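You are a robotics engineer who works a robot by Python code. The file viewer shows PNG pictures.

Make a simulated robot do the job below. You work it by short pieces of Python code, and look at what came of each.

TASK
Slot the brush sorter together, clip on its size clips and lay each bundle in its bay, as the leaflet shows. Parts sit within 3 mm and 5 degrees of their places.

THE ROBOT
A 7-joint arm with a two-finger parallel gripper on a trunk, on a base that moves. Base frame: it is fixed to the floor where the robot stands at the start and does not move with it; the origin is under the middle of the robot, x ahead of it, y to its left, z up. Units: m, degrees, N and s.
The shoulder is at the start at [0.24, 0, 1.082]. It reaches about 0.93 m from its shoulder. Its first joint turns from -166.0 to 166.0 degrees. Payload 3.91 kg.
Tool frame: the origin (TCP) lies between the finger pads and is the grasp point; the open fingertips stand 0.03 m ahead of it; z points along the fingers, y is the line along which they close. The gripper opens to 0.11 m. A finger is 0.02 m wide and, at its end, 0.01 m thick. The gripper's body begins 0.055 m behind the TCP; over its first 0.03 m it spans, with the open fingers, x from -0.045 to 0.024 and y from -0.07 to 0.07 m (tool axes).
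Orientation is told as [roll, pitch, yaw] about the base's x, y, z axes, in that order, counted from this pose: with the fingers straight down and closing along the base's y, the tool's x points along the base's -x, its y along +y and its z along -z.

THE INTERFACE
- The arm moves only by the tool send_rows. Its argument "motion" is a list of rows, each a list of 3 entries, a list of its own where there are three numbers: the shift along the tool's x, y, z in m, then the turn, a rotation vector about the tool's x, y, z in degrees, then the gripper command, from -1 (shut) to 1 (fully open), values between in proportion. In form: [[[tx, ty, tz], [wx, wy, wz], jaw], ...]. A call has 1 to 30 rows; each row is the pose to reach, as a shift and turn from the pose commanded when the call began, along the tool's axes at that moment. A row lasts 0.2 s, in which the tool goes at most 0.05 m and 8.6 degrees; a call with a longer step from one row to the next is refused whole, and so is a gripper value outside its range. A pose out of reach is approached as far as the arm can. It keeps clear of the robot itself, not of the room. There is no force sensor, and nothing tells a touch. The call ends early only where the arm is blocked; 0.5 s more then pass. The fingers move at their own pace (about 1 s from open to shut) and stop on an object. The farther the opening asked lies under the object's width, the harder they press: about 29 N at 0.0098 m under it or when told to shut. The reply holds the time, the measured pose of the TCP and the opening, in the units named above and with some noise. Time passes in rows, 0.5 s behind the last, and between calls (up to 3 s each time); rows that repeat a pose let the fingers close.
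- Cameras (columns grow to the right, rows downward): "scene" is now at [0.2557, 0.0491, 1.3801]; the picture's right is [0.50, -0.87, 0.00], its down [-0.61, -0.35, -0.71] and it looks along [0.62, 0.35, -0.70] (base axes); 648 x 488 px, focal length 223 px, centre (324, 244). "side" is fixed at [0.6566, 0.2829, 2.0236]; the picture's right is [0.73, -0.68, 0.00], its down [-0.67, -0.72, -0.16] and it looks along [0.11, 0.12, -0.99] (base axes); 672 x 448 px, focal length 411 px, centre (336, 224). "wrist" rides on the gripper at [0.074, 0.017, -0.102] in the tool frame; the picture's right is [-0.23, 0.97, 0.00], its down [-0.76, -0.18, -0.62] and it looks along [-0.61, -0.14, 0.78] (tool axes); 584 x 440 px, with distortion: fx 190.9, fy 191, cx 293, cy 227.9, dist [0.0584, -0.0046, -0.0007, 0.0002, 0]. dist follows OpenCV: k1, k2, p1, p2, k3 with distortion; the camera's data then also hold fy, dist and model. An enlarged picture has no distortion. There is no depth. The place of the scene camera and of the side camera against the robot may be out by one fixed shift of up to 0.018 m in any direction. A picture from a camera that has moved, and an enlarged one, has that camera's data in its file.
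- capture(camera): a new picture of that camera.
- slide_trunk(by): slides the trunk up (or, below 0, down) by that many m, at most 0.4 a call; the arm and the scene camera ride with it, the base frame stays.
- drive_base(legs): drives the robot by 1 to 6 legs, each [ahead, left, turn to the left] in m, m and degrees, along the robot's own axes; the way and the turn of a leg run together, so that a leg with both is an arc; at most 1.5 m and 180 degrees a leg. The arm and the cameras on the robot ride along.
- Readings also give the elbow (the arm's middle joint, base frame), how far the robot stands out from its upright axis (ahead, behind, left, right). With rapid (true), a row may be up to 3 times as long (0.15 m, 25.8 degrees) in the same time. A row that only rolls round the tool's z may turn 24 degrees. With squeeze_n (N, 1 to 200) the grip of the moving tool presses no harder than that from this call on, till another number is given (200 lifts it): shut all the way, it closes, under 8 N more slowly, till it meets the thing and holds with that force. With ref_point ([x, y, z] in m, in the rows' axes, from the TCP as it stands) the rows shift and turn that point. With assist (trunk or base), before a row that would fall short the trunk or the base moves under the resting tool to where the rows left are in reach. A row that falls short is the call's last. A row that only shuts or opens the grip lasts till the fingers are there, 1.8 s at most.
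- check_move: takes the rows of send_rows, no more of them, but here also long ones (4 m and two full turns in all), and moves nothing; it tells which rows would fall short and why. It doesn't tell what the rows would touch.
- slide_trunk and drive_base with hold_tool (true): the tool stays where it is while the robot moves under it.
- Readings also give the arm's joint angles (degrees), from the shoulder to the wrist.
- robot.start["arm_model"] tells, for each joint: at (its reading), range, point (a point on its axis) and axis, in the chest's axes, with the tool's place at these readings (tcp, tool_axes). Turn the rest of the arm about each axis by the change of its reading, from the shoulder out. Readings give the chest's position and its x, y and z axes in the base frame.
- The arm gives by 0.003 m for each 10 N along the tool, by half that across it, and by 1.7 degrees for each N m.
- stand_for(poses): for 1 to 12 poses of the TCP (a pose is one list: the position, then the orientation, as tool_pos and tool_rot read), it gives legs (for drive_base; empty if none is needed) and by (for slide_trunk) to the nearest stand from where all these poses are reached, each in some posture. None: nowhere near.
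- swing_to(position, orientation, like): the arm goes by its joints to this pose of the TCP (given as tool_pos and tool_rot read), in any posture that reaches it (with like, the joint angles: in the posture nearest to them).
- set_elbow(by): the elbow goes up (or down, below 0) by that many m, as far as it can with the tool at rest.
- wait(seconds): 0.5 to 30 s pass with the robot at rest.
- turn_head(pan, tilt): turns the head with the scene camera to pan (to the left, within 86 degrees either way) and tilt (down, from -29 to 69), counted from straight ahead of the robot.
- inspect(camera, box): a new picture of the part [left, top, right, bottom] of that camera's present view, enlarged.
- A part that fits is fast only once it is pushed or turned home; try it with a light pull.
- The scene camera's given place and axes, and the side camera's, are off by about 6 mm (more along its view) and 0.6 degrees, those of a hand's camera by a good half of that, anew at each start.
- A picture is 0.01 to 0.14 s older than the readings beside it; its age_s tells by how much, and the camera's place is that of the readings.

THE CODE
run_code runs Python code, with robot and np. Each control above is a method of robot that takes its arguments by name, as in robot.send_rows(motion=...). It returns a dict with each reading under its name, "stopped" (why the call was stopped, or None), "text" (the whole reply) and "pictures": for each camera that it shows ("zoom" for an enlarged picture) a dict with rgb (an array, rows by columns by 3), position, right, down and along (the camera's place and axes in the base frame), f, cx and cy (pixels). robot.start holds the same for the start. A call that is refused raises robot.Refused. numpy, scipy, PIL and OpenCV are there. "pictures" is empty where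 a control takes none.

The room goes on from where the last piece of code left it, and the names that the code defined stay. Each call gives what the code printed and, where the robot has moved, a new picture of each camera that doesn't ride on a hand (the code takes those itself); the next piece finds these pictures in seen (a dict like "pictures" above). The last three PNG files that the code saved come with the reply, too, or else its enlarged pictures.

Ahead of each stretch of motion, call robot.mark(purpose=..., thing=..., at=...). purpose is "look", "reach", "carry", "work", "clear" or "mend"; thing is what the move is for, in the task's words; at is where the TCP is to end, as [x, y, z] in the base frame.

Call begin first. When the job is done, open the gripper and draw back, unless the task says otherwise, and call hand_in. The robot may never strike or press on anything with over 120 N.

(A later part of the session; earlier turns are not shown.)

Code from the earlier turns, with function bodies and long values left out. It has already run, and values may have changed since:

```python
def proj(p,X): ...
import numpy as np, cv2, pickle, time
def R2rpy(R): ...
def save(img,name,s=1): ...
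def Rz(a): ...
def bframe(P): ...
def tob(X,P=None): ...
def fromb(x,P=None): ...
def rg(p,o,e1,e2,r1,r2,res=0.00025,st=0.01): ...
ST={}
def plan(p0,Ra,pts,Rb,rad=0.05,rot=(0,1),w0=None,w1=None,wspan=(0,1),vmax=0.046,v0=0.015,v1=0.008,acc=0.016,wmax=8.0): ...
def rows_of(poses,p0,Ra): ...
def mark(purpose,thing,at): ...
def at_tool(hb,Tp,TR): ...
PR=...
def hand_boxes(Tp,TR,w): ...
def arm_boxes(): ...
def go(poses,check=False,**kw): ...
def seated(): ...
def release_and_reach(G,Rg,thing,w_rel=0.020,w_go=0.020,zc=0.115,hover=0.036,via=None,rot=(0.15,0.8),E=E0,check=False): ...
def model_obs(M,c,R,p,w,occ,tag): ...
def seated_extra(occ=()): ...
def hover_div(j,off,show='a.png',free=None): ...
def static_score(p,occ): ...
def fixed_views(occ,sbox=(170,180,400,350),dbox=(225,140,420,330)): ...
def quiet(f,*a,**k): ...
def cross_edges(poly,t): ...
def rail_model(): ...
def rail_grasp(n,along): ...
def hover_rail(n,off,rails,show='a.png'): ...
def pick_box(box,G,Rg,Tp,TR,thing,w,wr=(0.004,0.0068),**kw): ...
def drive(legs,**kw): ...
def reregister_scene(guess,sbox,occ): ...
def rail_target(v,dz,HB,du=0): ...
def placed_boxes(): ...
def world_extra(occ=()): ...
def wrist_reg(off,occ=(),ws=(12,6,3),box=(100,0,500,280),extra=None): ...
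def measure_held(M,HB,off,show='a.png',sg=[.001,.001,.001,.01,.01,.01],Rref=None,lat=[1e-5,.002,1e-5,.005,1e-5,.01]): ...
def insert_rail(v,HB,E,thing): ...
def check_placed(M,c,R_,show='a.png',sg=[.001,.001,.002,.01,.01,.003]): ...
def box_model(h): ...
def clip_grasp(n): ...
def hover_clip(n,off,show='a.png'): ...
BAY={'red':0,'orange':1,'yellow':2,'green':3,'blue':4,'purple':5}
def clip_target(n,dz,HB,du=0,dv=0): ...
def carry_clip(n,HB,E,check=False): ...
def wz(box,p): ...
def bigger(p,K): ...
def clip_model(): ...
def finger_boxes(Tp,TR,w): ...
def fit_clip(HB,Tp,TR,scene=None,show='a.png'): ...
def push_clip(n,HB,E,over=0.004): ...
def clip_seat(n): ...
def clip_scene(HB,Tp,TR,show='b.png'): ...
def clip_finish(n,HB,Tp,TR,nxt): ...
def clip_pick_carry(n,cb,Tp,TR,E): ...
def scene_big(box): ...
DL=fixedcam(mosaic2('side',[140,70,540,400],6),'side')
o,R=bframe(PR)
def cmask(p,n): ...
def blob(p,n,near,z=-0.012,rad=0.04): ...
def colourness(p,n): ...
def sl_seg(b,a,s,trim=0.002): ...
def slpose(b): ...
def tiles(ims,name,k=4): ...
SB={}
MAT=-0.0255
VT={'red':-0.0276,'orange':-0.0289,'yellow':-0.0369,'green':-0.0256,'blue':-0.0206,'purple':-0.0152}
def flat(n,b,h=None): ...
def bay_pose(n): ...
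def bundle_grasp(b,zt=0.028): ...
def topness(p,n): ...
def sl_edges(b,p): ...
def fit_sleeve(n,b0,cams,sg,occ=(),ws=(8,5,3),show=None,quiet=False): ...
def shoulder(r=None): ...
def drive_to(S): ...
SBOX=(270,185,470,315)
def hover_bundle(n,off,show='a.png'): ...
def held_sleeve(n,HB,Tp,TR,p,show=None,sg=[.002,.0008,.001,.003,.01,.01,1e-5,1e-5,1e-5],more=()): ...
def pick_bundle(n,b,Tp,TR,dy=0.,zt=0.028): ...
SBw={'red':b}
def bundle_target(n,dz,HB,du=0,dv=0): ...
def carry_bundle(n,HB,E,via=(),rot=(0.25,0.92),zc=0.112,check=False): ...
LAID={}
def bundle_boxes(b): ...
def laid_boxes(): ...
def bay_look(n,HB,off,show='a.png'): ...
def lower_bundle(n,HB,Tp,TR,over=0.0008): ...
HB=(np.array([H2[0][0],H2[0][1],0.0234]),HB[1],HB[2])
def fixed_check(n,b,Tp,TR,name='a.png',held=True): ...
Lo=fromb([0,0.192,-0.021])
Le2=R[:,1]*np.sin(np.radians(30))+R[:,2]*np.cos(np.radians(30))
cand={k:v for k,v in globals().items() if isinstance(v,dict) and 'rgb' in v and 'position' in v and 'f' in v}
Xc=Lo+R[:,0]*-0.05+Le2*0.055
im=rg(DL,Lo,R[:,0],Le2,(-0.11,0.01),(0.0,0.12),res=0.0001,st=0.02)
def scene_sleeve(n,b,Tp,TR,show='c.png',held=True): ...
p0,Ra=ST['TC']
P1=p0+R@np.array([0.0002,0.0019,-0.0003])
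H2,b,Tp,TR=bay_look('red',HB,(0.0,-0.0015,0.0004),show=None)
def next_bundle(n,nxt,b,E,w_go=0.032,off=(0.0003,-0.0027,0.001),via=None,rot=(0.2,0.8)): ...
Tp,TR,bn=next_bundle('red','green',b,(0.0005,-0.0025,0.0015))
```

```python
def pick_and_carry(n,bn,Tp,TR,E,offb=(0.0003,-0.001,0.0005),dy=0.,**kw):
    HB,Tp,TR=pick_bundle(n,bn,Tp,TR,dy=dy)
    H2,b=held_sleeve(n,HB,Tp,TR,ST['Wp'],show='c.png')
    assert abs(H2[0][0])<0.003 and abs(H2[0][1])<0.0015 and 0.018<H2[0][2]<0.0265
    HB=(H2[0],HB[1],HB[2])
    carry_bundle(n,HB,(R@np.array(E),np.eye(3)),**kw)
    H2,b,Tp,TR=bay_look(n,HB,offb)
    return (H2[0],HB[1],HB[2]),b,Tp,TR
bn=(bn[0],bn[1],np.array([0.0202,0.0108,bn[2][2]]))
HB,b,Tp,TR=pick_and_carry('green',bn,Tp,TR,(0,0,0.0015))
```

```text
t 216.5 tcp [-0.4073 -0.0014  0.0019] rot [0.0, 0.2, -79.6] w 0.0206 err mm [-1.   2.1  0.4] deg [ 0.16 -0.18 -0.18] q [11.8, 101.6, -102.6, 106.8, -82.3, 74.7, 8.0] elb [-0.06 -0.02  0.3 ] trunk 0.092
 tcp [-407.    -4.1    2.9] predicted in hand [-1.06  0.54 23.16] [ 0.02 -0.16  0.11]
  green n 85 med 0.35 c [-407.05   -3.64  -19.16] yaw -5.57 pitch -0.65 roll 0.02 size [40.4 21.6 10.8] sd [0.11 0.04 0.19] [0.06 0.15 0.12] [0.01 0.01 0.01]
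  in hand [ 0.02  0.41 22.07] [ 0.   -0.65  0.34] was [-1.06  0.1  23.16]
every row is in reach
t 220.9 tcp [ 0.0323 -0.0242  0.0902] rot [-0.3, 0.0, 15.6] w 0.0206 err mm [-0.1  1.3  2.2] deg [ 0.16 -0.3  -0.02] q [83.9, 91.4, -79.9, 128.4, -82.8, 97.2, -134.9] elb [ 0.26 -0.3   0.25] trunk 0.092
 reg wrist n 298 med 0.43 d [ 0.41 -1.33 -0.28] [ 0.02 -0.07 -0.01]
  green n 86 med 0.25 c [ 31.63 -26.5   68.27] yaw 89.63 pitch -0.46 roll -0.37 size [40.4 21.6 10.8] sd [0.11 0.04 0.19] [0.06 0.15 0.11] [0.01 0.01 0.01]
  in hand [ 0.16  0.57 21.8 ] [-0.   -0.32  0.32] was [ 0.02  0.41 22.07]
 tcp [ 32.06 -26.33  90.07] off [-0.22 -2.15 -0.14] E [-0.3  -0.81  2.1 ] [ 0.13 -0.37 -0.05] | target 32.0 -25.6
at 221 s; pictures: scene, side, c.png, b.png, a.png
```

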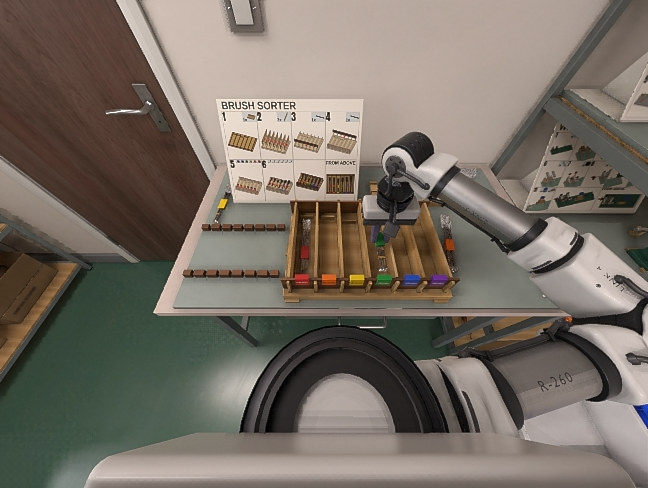

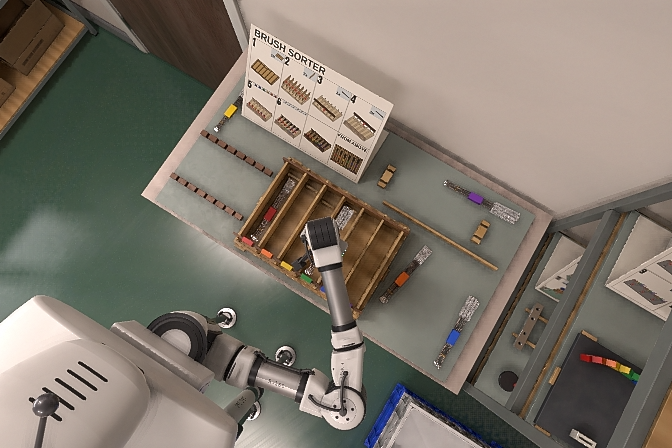

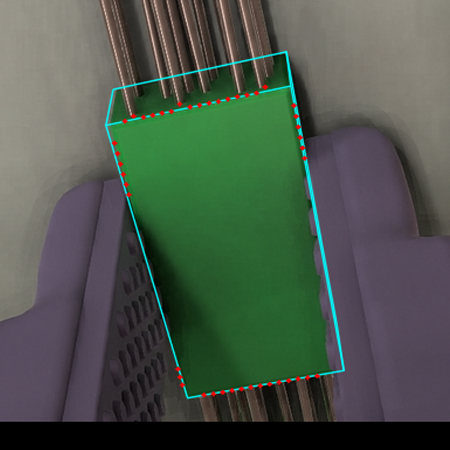

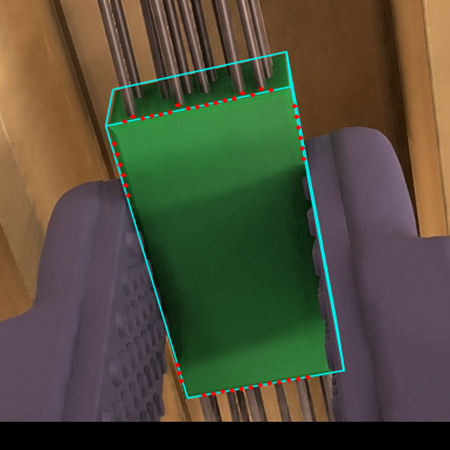

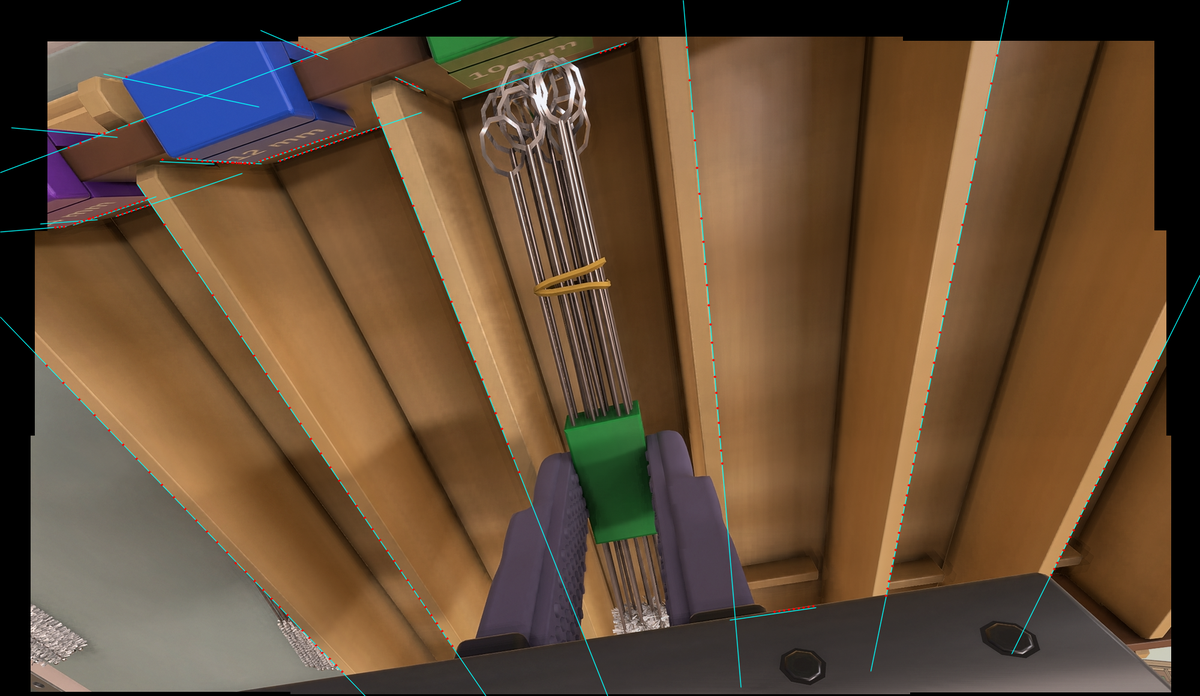

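```python
def laid_check(names,name='a.png'):
    rb=hand_boxes(ST['p'],ST['R'],ST['w'])+arm_boxes()+placed_boxes()
    cams=fixed_views(rb+seated()+laid_boxes(),sbox=SBOX);ims=[]
    for n in names:
        for c in cams:
            try:
                b=fit_sleeve(n,LAID[n],[c],[.004,.004,1e-5,1e-5,1e-5,.03,1e-5,1e-5,1e-5],occ=seated(),ws=(6,4,3),show=ims,quiet=True)
                e=tob(b[0])[:2]-[(BAY[n]-2.5)*PR['pitch'],VT[n]];x=bframe(PR)[1].T@b[1][:,0]
                print('  ',n,c.get('cam'),'error mm',(e*1e3).round(2),'deg',round(np.degrees(np.arctan2(x[1],x[0]))-90,2))
            except Exception as e: print('  ',n,'not seen in',c.get('cam'))
    if name and ims: tiles([cv2.resize(i,(250,250),interpolation=cv2.INTER_AREA) for i in ims],name,min(6,len(ims)))
    return cams
laid_check(['red'],'d.png')
HB=(np.array([HB[0][0],HB[0][1],0.0222]),HB[1],HB[2])
lower_bundle('green',HB,Tp,TR)
H2,b,Tp,TR=bay_look('green',HB,(-0.0002,-0.0022,0.0),show=None)
scene_sleeve('green',b,Tp,TR)
```

```text
scene dz 0.1 -0.3 reg scene n 187 med 0.17 d [ 0.02 -0.15 -0.28] [-0.   -0.01 -0.01]
   red scene error mm [-0.34  0.62] deg 0.52
   red side error mm [-0.35  1.31] deg 0.07
t 222.5 tcp [ 0.0322 -0.0247  0.0279] rot [0.1, 0.1, 15.6] w 0.0206 err mm [-0.7 -0.1  3.2] deg [ 0.19 -0.27 -0.08] q [84.6, 87.2, -88.5, 129.1, -91.0, 92.8, -135.5] elb [ 0.26 -0.3   0.21] trunk 0.092
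 reg wrist n 161 med 0.21 d [0.14 1.07 0.83] [ 0.03 -0.01  0.04]
  green n 85 med 0.18 c [ 31.62 -25.62   5.95] yaw 89.69 pitch -0.27 roll 0.10 size [40.4 21.6 10.8] sd [0.11 0.04 0.19] [0.06 0.15 0.11] [0.01 0.01 0.01]
  in hand [ 0.01  0.46 21.94] [-0.   -0.24  0.27] was [ 0.16  0.57 22.2 ]
 tcp [ 32.12 -25.56  27.89] off [-0.03 -0.89 -0.02] E [-0.71 -0.99  3.19] [ 0.16 -0.27 -0.09] | target 32.0 -25.6
 scene dz 0.2 -0.2 reg scene n 163 med 0.19 d [ 0.05 -0.08 -0.21] [-0.   -0.01 -0.01]
  not seen in scene
at 223 s; pictures: scene, side, d.png, b.png
```

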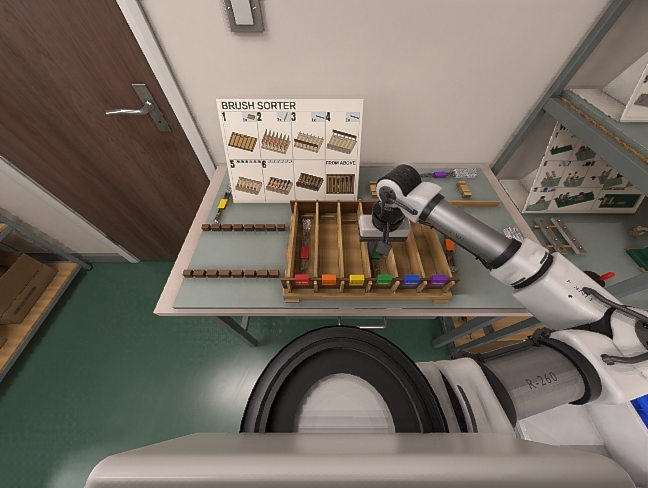

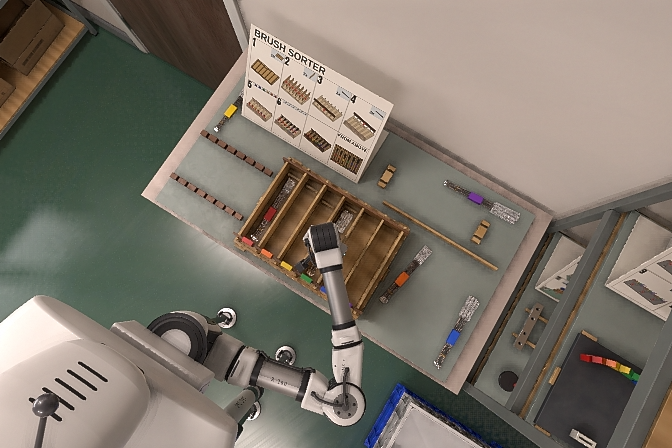

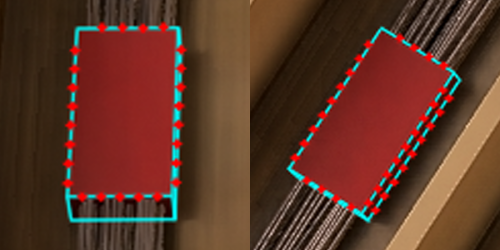

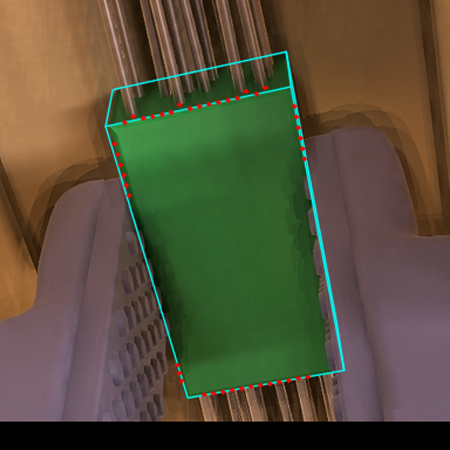

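```python
def next_bundle(n,nxt,b,E,w_go=0.032,off=(0.0003,-0.0027,0.001),via=None,rot=(0.2,0.8)):
    G,Rg=bundle_grasp(SB[nxt]);E_=(R@np.array(E),np.eye(3));w_rel=round(ST['w']+0.004,4)
    kw=dict(w_rel=w_rel,w_go=w_go,zc=0.114,hover=0.030,rot=rot,E=E_,via=via)
    t=release_and_reach(G,Rg,nxt+' bundle',check=True,**kw);assert 'every row' in t
    release_and_reach(G,Rg,nxt+' bundle',**kw)
    LAID[n]=(fromb([*tob(b[0])[:2],b[2][2]]),R@Rz(90),b[2])
    Tp,TR,bn=hover_bundle(nxt,off,show='a.png');SBw[nxt]=bn
    laid_check([n],'d.png')
    return Tp,TR,bn
SB['yellow']=(fromb([-0.4495,0.1838,MAT+0.005]),R@Rz(86.6),np.array([0.0202,0.0106,0.005]))
Tp,TR,bn=next_bundle('green','yellow',b,(0,-0.0005,0.001),w_go=0.030,off=(0,-0.0012,0.0003))
```

```text
every row is in reach
t 223.3 tcp [ 0.0322 -0.0247  0.0278] rot [0.0, 0.1, 15.6] w 0.0247 err mm [-0.7 -0.1  3.1] deg [ 0.19 -0.37 -0.08] q [84.6, 87.2, -88.5, 129.2, -91.1, 92.8, -135.4] elb [ 0.26 -0.3   0.21] trunk 0.092
t 227.5 tcp [-0.4496  0.1867  0.0327] rot [-0.4, -0.3, 12.1] w 0.0297 err mm [-0.1  2.4  1.2] deg [ 0.28 -0.42 -0.12] q [-3.4, 91.9, -93.2, 58.2, -87.0, 88.5, -114.9] elb [-0.15 -0.01  0.24] trunk 0.092
  yellow n 122 med 0.3 c [-450.26  184.22  -20.5 ] yaw 86.14 pitch -0.00 roll -0.00 size [40.5 21.3 10. ] sd [0.04 0.03 0.  ] [0.   0.   0.14] [0.07 0.05 0.01]
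 side: c [-449.5  183.8  -20.5] yaw 86.60 pitch 0.00 roll 0.00 | tcp [-449.6  185.5   33. ] [-0.4  -0.25 12.03] E [-0.13  1.18  1.51] [ 0.23 -0.41 -0.19]
 scene dz 4.4 4.4 reg scene n 144 med 0.14 d [-0.04  0.01 -0.12] [-0.   -0.   -0.01]
   green scene error mm [-0.33 -0.61] deg -1.25
   green side error mm [-0.24  0.38] deg -0.09
at 228 s; pictures: scene, side, a.png, d.png
```

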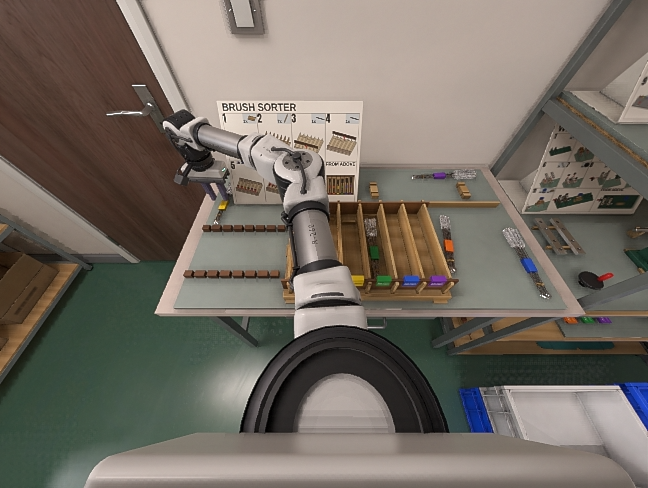

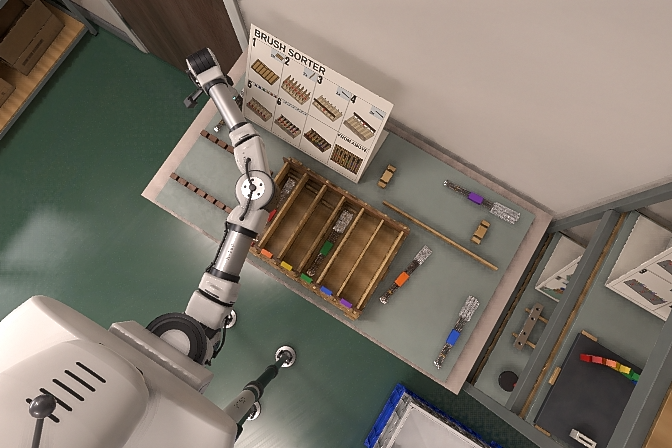

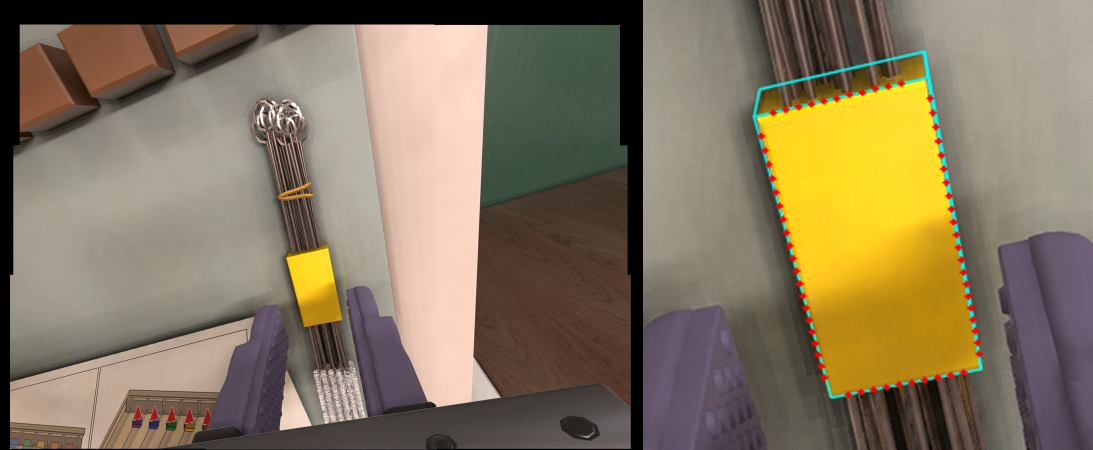

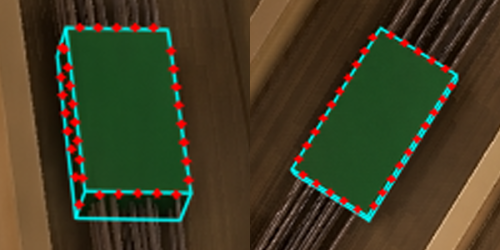

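```python
def leaflet_gap(ps,HB):
    g=[]
    for P,R_,w in ps:
        c,Rb,h=at_tool(HB,P,R_)
        for x in np.linspace(0,0.12,7):
            for y in(-0.017,0.017):
                X=tob(c+Rb@np.array([x,y,0]));front=0.192+(X[2]-0.006+0.021)*np.tan(np.radians(30))-X[1]
                g.append(max(front,-0.412-X[0],X[0]-0.006))
    return min(g)
bn=(bn[0],bn[1],np.array([0.0201,0.0106,bn[2][2]]))
HB,Tp,TR=pick_bundle('yellow',bn,Tp,TR)
H2,b=held_sleeve('yellow',HB,Tp,TR,ST['Wp'],show='c.png')
assert abs(H2[0][0])<0.003 and abs(H2[0][1])<0.0015 and 0.018<H2[0][2]<0.0265
HB=(H2[0],HB[1],HB[2]);E_=(R@np.array([-0.0003,-0.0005,0.002]),np.eye(3))
ps=carry_bundle('yellow',HB,E_,via=[(-0.445,0.05)],rot=(0.35,0.85),check=True);g=leaflet_gap(ps,HB);print(len(ps),'gap to leaflet',g)
assert g>0.008
carry_bundle('yellow',HB,E_,via=[(-0.445,0.05)],rot=(0.35,0.85))
H2,b,Tp,TR=bay_look('yellow',HB,(0.0,-0.0015,0.0));HB=(H2[0],HB[1],HB[2])
```

```text
t 229.3 tcp [-0.4495  0.1859  0.0007] rot [0.1, -0.2, 11.8] w 0.0201 err mm [ 0.6  2.9 -0.3] deg [ 0.44 -0.33 -0.16] q [-3.2, 89.5, -94.4, 58.5, -88.3, 85.9, -114.5] elb [-0.15 -0.02  0.23] trunk 0.087
 tcp [-449.5  184.7    1. ] predicted in hand [ 0.61  0.7  21.51] [0.   0.16 0.01]
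  yellow n 86 med 0.18 c [-450.04  184.2   -20.69] yaw 86.12 pitch -0.20 roll 0.00 size [40.2 21.2 10. ] sd [0.11 0.04 0.19] [0.06 0.15 0.11] [0.01 0.01 0.01]
  in hand [ 0.62  0.47 21.7 ] [ 0.   -0.2   0.03] was [ 0.61  0.1  21.51]
every row is in reach
20 gap to leaflet 0.012793582054208441
every row is in reach
t 233.7 tcp [-0.0315 -0.0359  0.0873] rot [-0.3, -0.4, 15.3] w 0.0201 err mm [-0.3 -0.1  0.6] deg [ 0.24 -0.3  -0.32] q [77.3, 91.3, -80.2, 133.7, -82.7, 96.2, -122.7] elb [ 0.25 -0.26  0.25] trunk 0.087
 reg wrist n 309 med 0.67 d [-0.03  0.78 -0.58] [-0.01  0.   -0.04]
  yellow n 86 med 0.39 c [-31.92 -37.57  66.51] yaw 89.47 pitch -0.53 roll -0.29 size [40.2 21.2 10. ] sd [0.11 0.05 0.18] [0.06 0.15 0.12] [0.01 0.01 0.01]
  in hand [ 0.55  0.58 21.75] [ 0.   -0.27  0.22] was [ 0.62  0.47 21.7 ]
 tcp [-31.44 -37.18  88.26] off [ 0.09 -1.25  0.95] E [-0.26 -1.34  1.56] [ 0.26 -0.29 -0.31] | target -32.0 -36.900000000000006
at 234 s; pictures: scene, side, c.png, b.png, a.png
```

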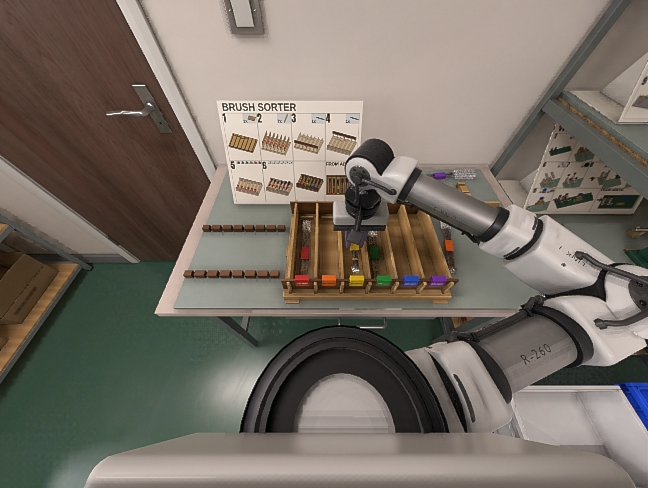

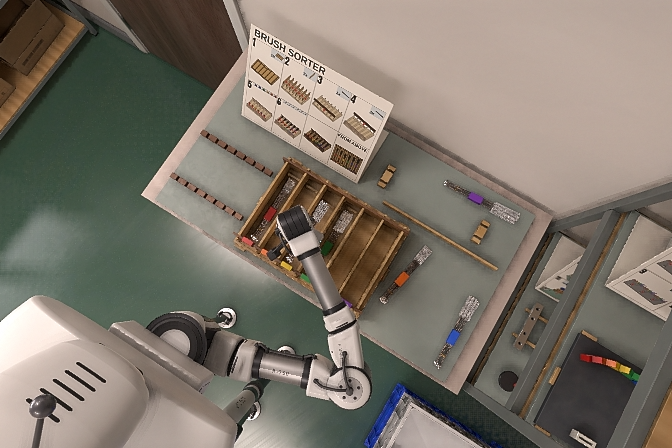

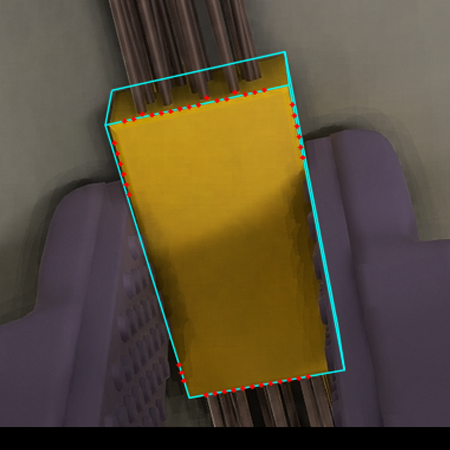

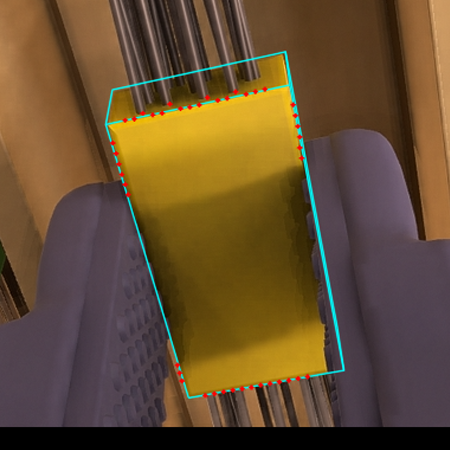

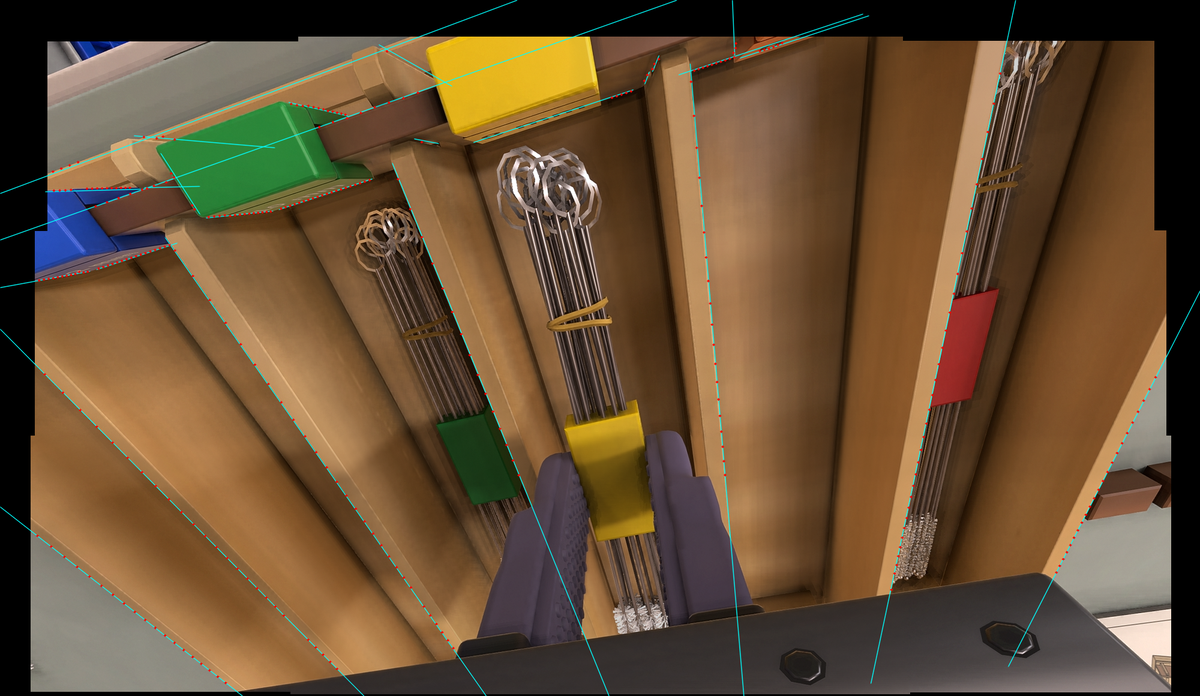

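```python
lower_bundle('yellow',HB,Tp,TR,over=0.0005)
H2,b,Tp,TR=bay_look('yellow',HB,(0.0,-0.0012,0.0005),show=None)
cams=fixed_check('yellow',b,Tp,TR)
```

```text
t 235.3 tcp [-0.0319 -0.0352  0.0269] rot [-0.2, -0.4, 15.8] w 0.0201 err mm [-0.7 -0.1  2.2] deg [ 0.5  -0.49 -0.13] q [77.7, 87.5, -89.6, 134.5, -91.9, 92.0, -123.4] elb [ 0.25 -0.26  0.22] trunk 0.087
 reg wrist n 216 med 0.61 d [ 0.11 -0.33 -0.24] [-0.02 -0.03 -0.1 ]
  yellow n 84 med 0.23 c [-32.38 -36.98   5.45] yaw 90.00 pitch -0.32 roll -0.36 size [40.2 21.2 10. ] sd [0.11 0.05 0.18] [0.06 0.15 0.12] [0.01 0.01 0.01]
  in hand [ 0.35  0.56 21.96] [ 0.   -0.11  0.24] was [ 0.55  0.58 21.75]
 tcp [-31.96 -36.77  27.42] off [-0.11 -1.56  0.5 ] E [-0.85 -1.71  2.73] [ 0.47 -0.64 -0.07] | target -32.0 -36.900000000000006
 scene dz 4.2 3.8 reg scene n 131 med 0.25 d [ 0.1  -0.07 -0.49] [-0.   -0.01  0.  ]
at 235 s; pictures: scene, side, b.png, a.png
```

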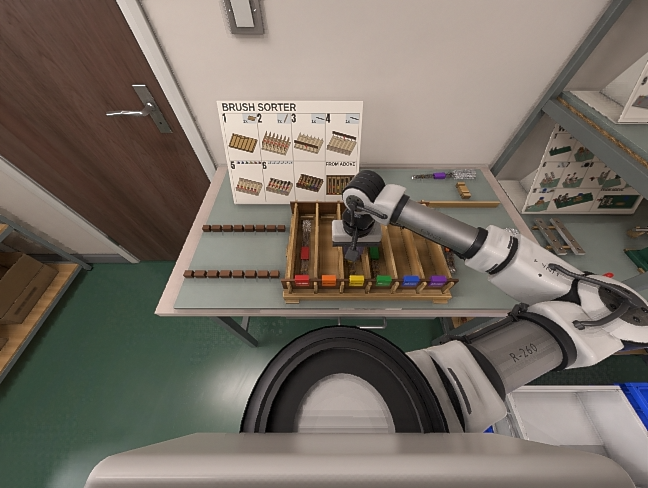

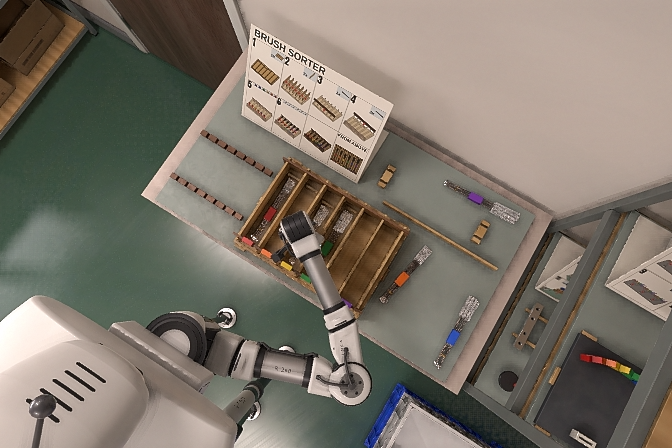

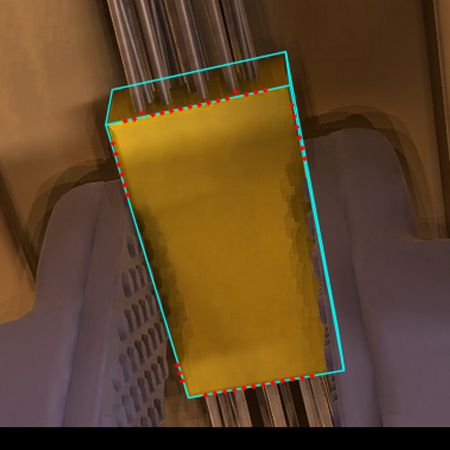

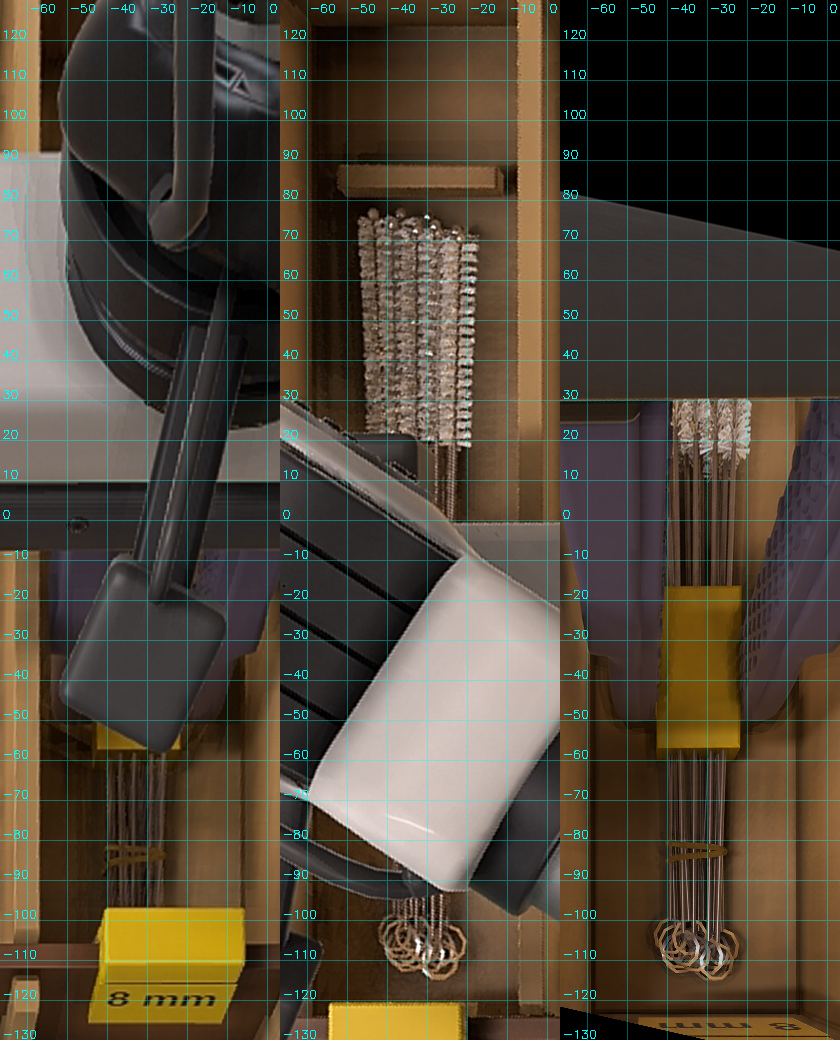

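```python
SB['orange']=(fromb([0.2622,0.0161,MAT+0.0053]),R@Rz(79.1),np.array([0.0201,0.0107,0.0053]))
G,Rg=bundle_grasp(SB['blue']);p0,Ra=ST['TC']
print(robot.check_move(motion=rows_of([(p0+[0,0,0.08],Ra,0.03),(G+[0,0,0.1],Rg,0.03),(G,Rg,0.03)],p0,Ra))['text'])
Tp,TR,bn=next_bundle('yellow','orange',b,(0,-0.0005,0.0015),w_go=0.030,off=(0,-0.0012,0.0003))
```

```text
would fall short: row 2, 3 (row 2: joint 7 at its end (1 is at the shoulder); short by 0.207 m and 0.0 degrees; another posture of the arm reaches the last pose; with assist the robot looks for a place from which the rows are in reach)
every row is in reach
t 236.1 tcp [-0.0317 -0.0348  0.0266] rot [-0.2, -0.3, 15.9] w 0.0238 err mm [-0.6  0.2  1.9] deg [ 0.4  -0.49 -0.03] q [77.7, 87.5, -89.8, 134.5, -92.0, 91.9, -123.4] elb [ 0.25 -0.26  0.22] trunk 0.087
t 239.2 tcp [0.2616 0.017  0.0353] rot [-0.3, -0.2, 4.6] w 0.0303 err mm [-0.6  0.4  4.3] deg [ 0.14 -0.33 -0.12] q [91.1, 88.7, -87.6, 97.6, -91.3, 92.4, -162.6] elb [ 0.26 -0.34  0.23] trunk 0.087
  orange n 117 med 0.31 c [262.46  17.27 -20.2 ] yaw 79.19 pitch -0.00 roll 0.00 size [40.3 21.4 10.6] sd [0.04 0.03 0.  ] [0.   0.   0.15] [0.08 0.05 0.01]
 side: c [262.2  16.1 -20.2] yaw 79.10 pitch 0.00 roll 0.00 | tcp [261.6  15.8  35.6] [-0.31 -0.21  4.6 ] E [-0.56 -0.82  4.61] [ 0.14 -0.34 -0.12]
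 scene dz -0.6 -0.2 reg scene n 264 med 0.31 d [0.19 0.14 0.12] [-0.01 -0.01 -0.01]
   yellow scene error mm [-0.3  -0.15] deg -0.01
   yellow side error mm [-0.29  0.87] deg 0.23
at 239 s; pictures: scene, side, a.png, d.png
```

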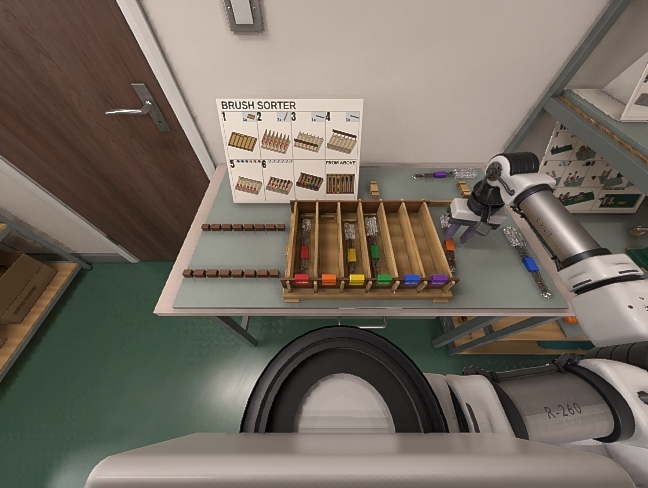

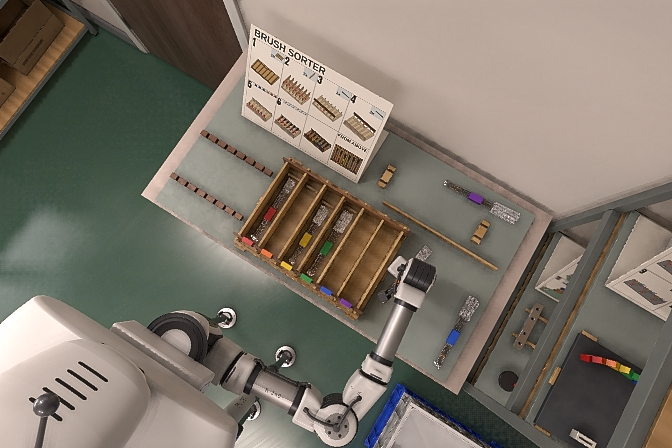

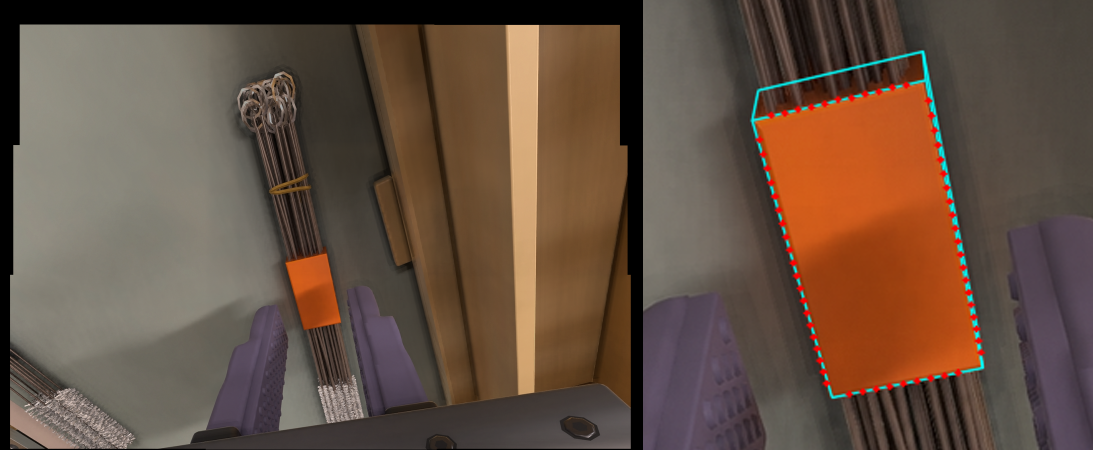

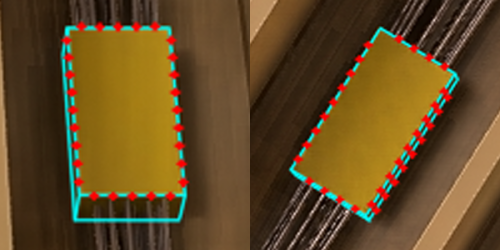

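```python
bn=(bn[0],bn[1],np.array([0.0201,0.0107,bn[2][2]]))
HB,Tp,TR=pick_bundle('orange',bn,Tp,TR,zt=0.0288)
H2,b=held_sleeve('orange',HB,Tp,TR,ST['Wp'],show='c.png')
assert abs(H2[0][0])<0.003 and abs(H2[0][1])<0.0015 and 0.018<H2[0][2]<0.0255
HB=(H2[0],HB[1],HB[2])
carry_bundle('orange',HB,(R@np.array([0,-0.0005,0.0015]),np.eye(3)),rot=(0.25,0.8))
H2,b,Tp,TR=bay_look('orange',HB,(0.0,-0.0013,0.0005));HB=(H2[0],HB[1],HB[2])
```

```text
t 241.0 tcp [0.2624 0.0173 0.0032] rot [0.1, -0.2, 4.6] w 0.0204 err mm [-0.7 -0.8  4.5] deg [ 0.36 -0.28 -0.33] q [91.0, 86.4, -90.2, 96.9, -93.5, 90.0, -163.0] elb [ 0.27 -0.35  0.21] trunk 0.092
 tcp [262.4  16.1   3.5] predicted in hand [-1.09  0.08 23.71] [ 0.1   0.2  -0.19]
  orange n 84 med 0.23 c [261.95  16.08 -20.14] yaw 78.90 pitch -0.40 roll 0.10 size [40.2 21.4 10.6] sd [0.11 0.04 0.18] [0.06 0.15 0.11] [0.01 0.01 0.01]
  in hand [ 0.18  0.35 23.65] [ 0.  -0.4  0.1] was [-1.09  0.1  23.71]
every row is in reach
t 244.4 tcp [-0.0974 -0.03    0.0902] rot [-0.4, -0.5, 15.6] w 0.0204 err mm [-1.8 -1.7  0.8] deg [ 0.3  -0.4  -0.02] q [67.0, 97.7, -81.4, 133.3, -79.2, 91.0, -112.9] elb [ 0.22 -0.2   0.28] trunk 0.092
 reg wrist n 277 med 0.54 d [-0.25  0.86  0.56] [-0.    0.02  0.03]
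  orange n 84 med 0.2 c [-97.32 -30.31  67.26] yaw 89.88 pitch -0.64 roll -0.37 size [40.2 21.4 10.6] sd [0.11 0.04 0.18] [0.06 0.14 0.12] [0.01 0.01 0.01]
  in hand [ 0.19  0.54 23.56] [-0.   -0.33  0.05] was [ 0.18  0.35 23.65]
 tcp [-96.94 -30.33  90.83] off [ 0.43 -0.34  0.61] E [-1.42 -2.03  1.38] [ 0.32 -0.37 -0.07] | target -95.9 -28.9
at 244 s; pictures: scene, side, c.png, b.png, a.png
```

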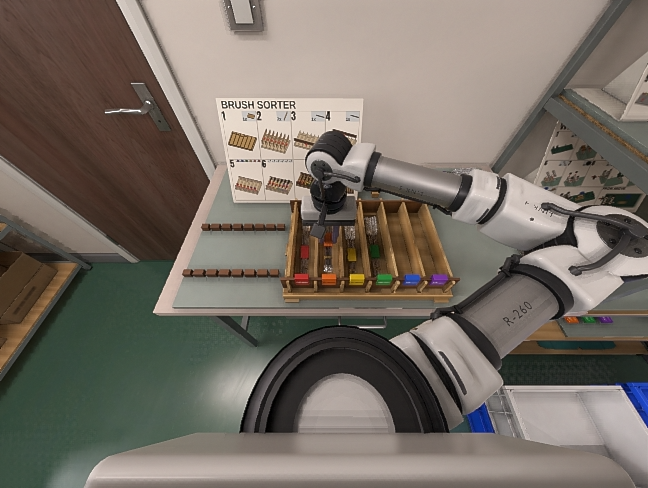

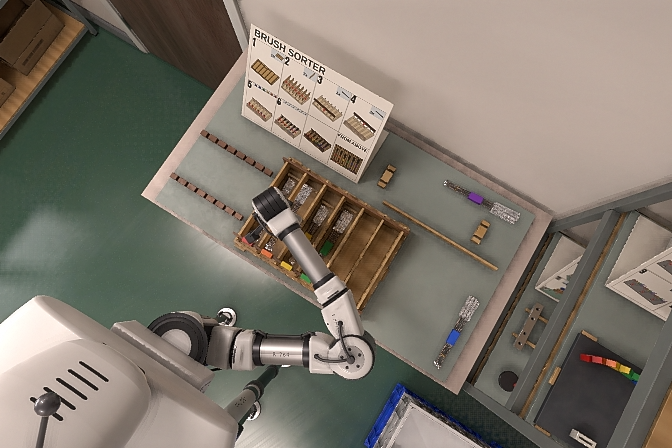

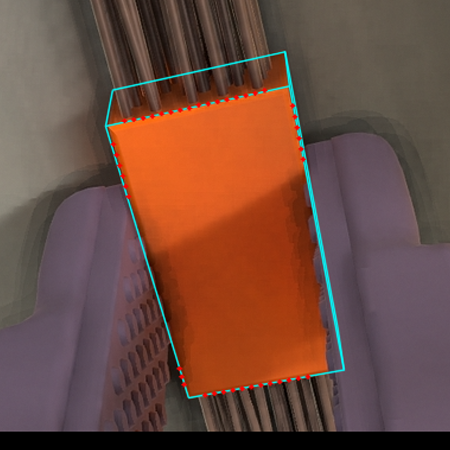

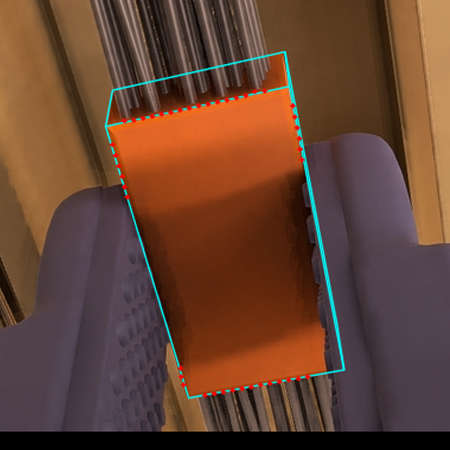

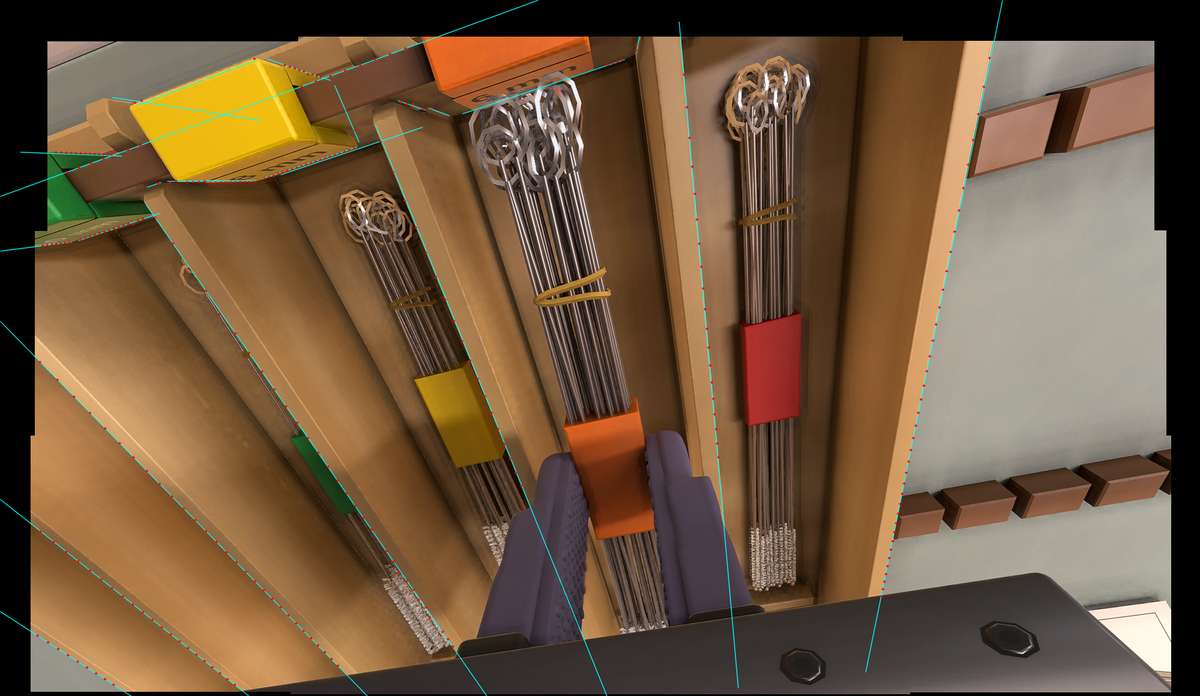

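```python
Tp2=Tp+R@np.array([0.0004,0.0002,0.0005])
lower_bundle('orange',HB,Tp2,TR,over=0.0003)
H2,b,Tp,TR=bay_look('orange',HB,(0.0,-0.001,0.0005),show=None)
cams=fixed_check('orange',b,Tp,TR)
```

```text
t 246.0 tcp [-0.0964 -0.0257  0.0283] rot [0.0, -0.3, 15.4] w 0.0204 err mm [-2.1  1.3  1.6] deg [ 0.42 -0.37 -0.29] q [66.9, 93.6, -90.8, 133.9, -88.2, 86.7, -112.9] elb [ 0.22 -0.2   0.25] trunk 0.092
 reg wrist n 112 med 0.28 d [-1.3   0.85  0.27] [0.01 0.05 0.03]
  orange n 85 med 0.18 c [-95.51 -26.13   5.51] yaw 89.66 pitch -0.33 roll 0.07 size [40.2 21.4 10.6] sd [0.11 0.05 0.18] [0.06 0.15 0.11] [0.01 0.01 0.01]
  in hand [ 0.1   0.46 23.62] [ 0.   -0.2   0.22] was [ 0.19  0.54 23.56]
 tcp [-95.02 -26.17  29.13] off [ 1.35 -0.47  0.82] E [-0.71  0.8   2.45] [ 0.45 -0.31 -0.19] | target -95.9 -28.9
 scene dz -1.8 -2.2 reg scene n 107 med 0.32 d [ 0.09 -0.09 -0.7 ] [-0.   -0.01 -0.01]
at 246 s; pictures: scene, side, b.png, a.png
```

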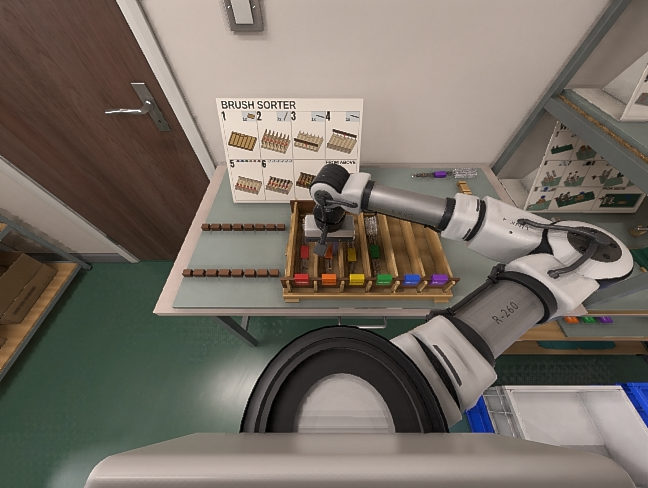

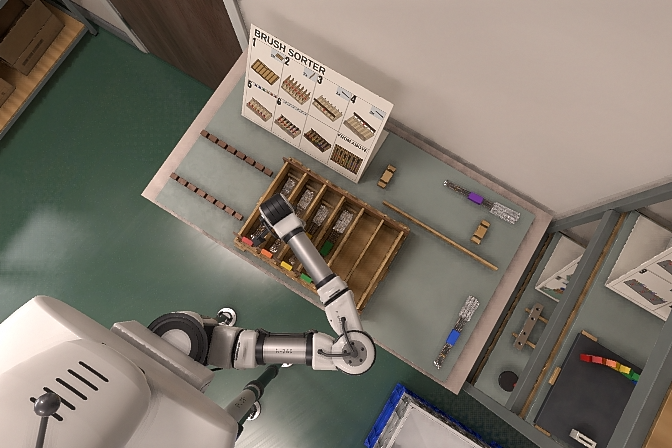

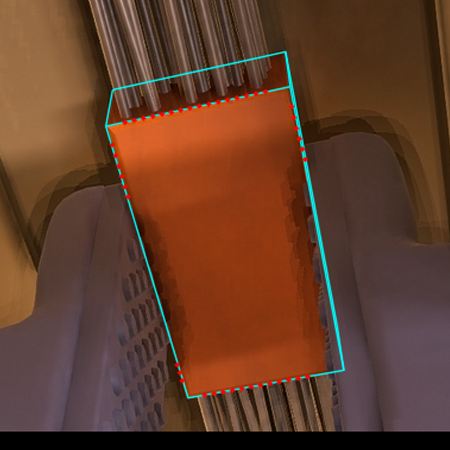

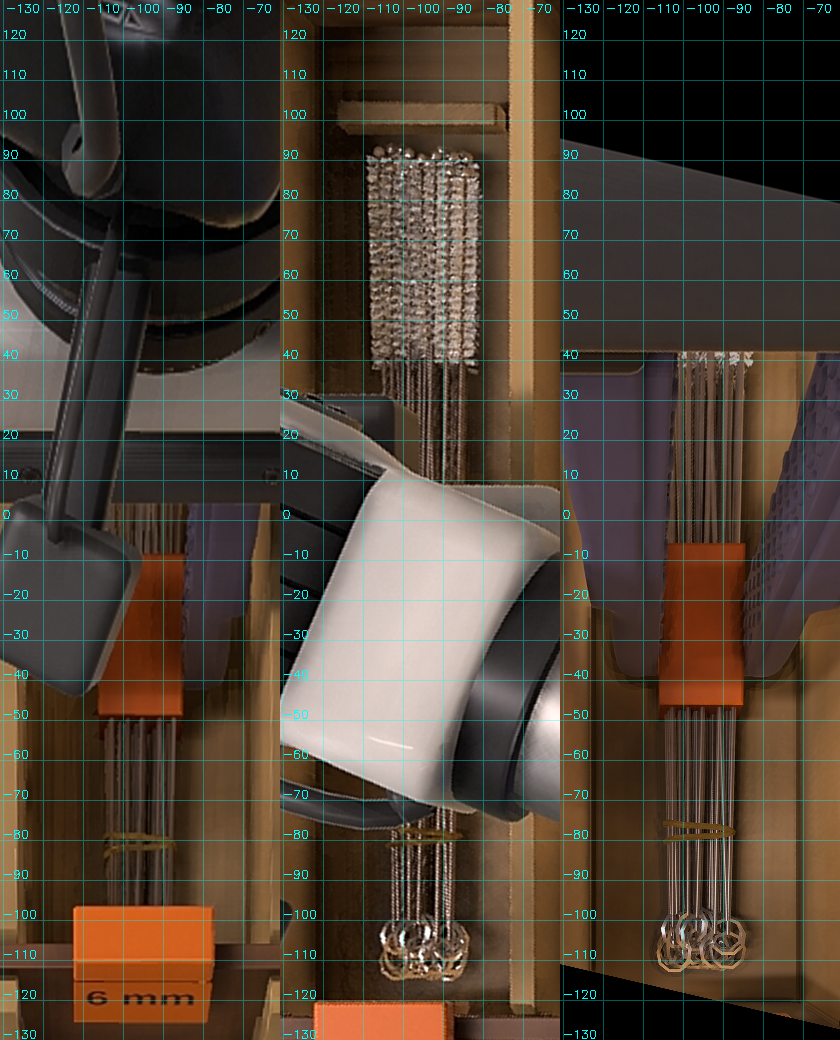

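```python
LAID['orange']=(fromb([-0.0955,-0.0289,b[2][2]]),R@Rz(90),b[2])
SB['blue']=(fromb([0.4675,-0.0497,MAT+0.006]),R@Rz(89.5),np.array([0.0202,0.0108,0.006]))
p0,Ra=ST['TC'];yaw0=R2rpy(Ra)[2];G,_=bundle_grasp(SB['blue']);w_rel=round(ST['w']+0.004,4)
Rg=Rz(-179.0)@Ra;hov=G+[0,0,0.030]-R@np.array([0,0,0.003]);zc=PR['bz']+0.114
ps=plan(p0,Ra,[np.r_[p0[:2],zc],np.r_[hov[:2],zc],hov],Rg,rad=[0.03,0.05],rot=(0.09,0.965),w0=w_rel,w1=0.032,wspan=(0.3,0.7),v1=0.005,acc=0.014,wmax=8.3)
print(yaw0,len(ps),[round(float(R2rpy(x[1])[2])) for x in ps]);t=go(ps,check=True)
assert 'every row' in t and len(ps)<=30
mark('clear','orange bundle',p0);go([(p0,Ra,w_rel)])
mark('reach','blue bundle',G);ST['thing']='blue bundle';go(ps)
Tp,TR,bn=hover_bundle('blue',(0,0,0.0005),show='a.png');SBw['blue']=bn
laid_check(['orange'],'d.png');
```

```text
15.69360057166986 26 [16, 16, 9, 1, -7, -15, -23, -32, -40, -48, -56, -64, -73, -81, -89, -97, -105, -113, -122, -130, -138, -146, -154, -161, -163, -163]
every row is in reach
t 246.7 tcp [-0.0942 -0.0269  0.0266] rot [0.0, -0.3, 15.4] w 0.0242 err mm [ 0.1  0.  -0.1] deg [ 0.42 -0.37 -0.29] q [67.0, 93.6, -91.0, 134.0, -88.4, 86.7, -112.9] elb [ 0.22 -0.2   0.25] trunk 0.092
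t 252.3 tcp [ 0.4683 -0.0501  0.0337] rot [0.6, 0.5, -163.6] w 0.0323 err mm [ 0.8 -0.4  4.2] deg [ 0.39 -0.22 -0.29] q [92.4, 95.0, -96.4, 64.9, -83.1, 85.6, -28.7] elb [ 0.26 -0.35  0.25] trunk 0.092
  blue n 121 med 0.25 c [470.09 -46.64 -19.5 ] yaw 90.22 pitch -0.00 roll -0.00 size [39.4 21.3 12. ] sd [0.04 0.03 0.  ] [0.   0.   0.15] [0.07 0.05 0.01]
 side: c [467.5 -49.7 -19.5] yaw 89.50 pitch 0.00 roll 0.00 | tcp [468.3 -50.1  34.2] [   0.54    0.49 -163.6 ] E [ 0.83 -0.35  4.71] [ 0.37 -0.16 -0.29]
 scene dz -1.9 -1.5 reg scene n 264 med 0.24 d [0.39 0.16 0.15] [-0.01 -0.02 -0.01]
   orange scene error mm [0.19 0.27] deg -0.16
   orange side error mm [-0.01  0.93] deg 0.05
at 252 s; pictures: scene, side, a.png, d.png
```

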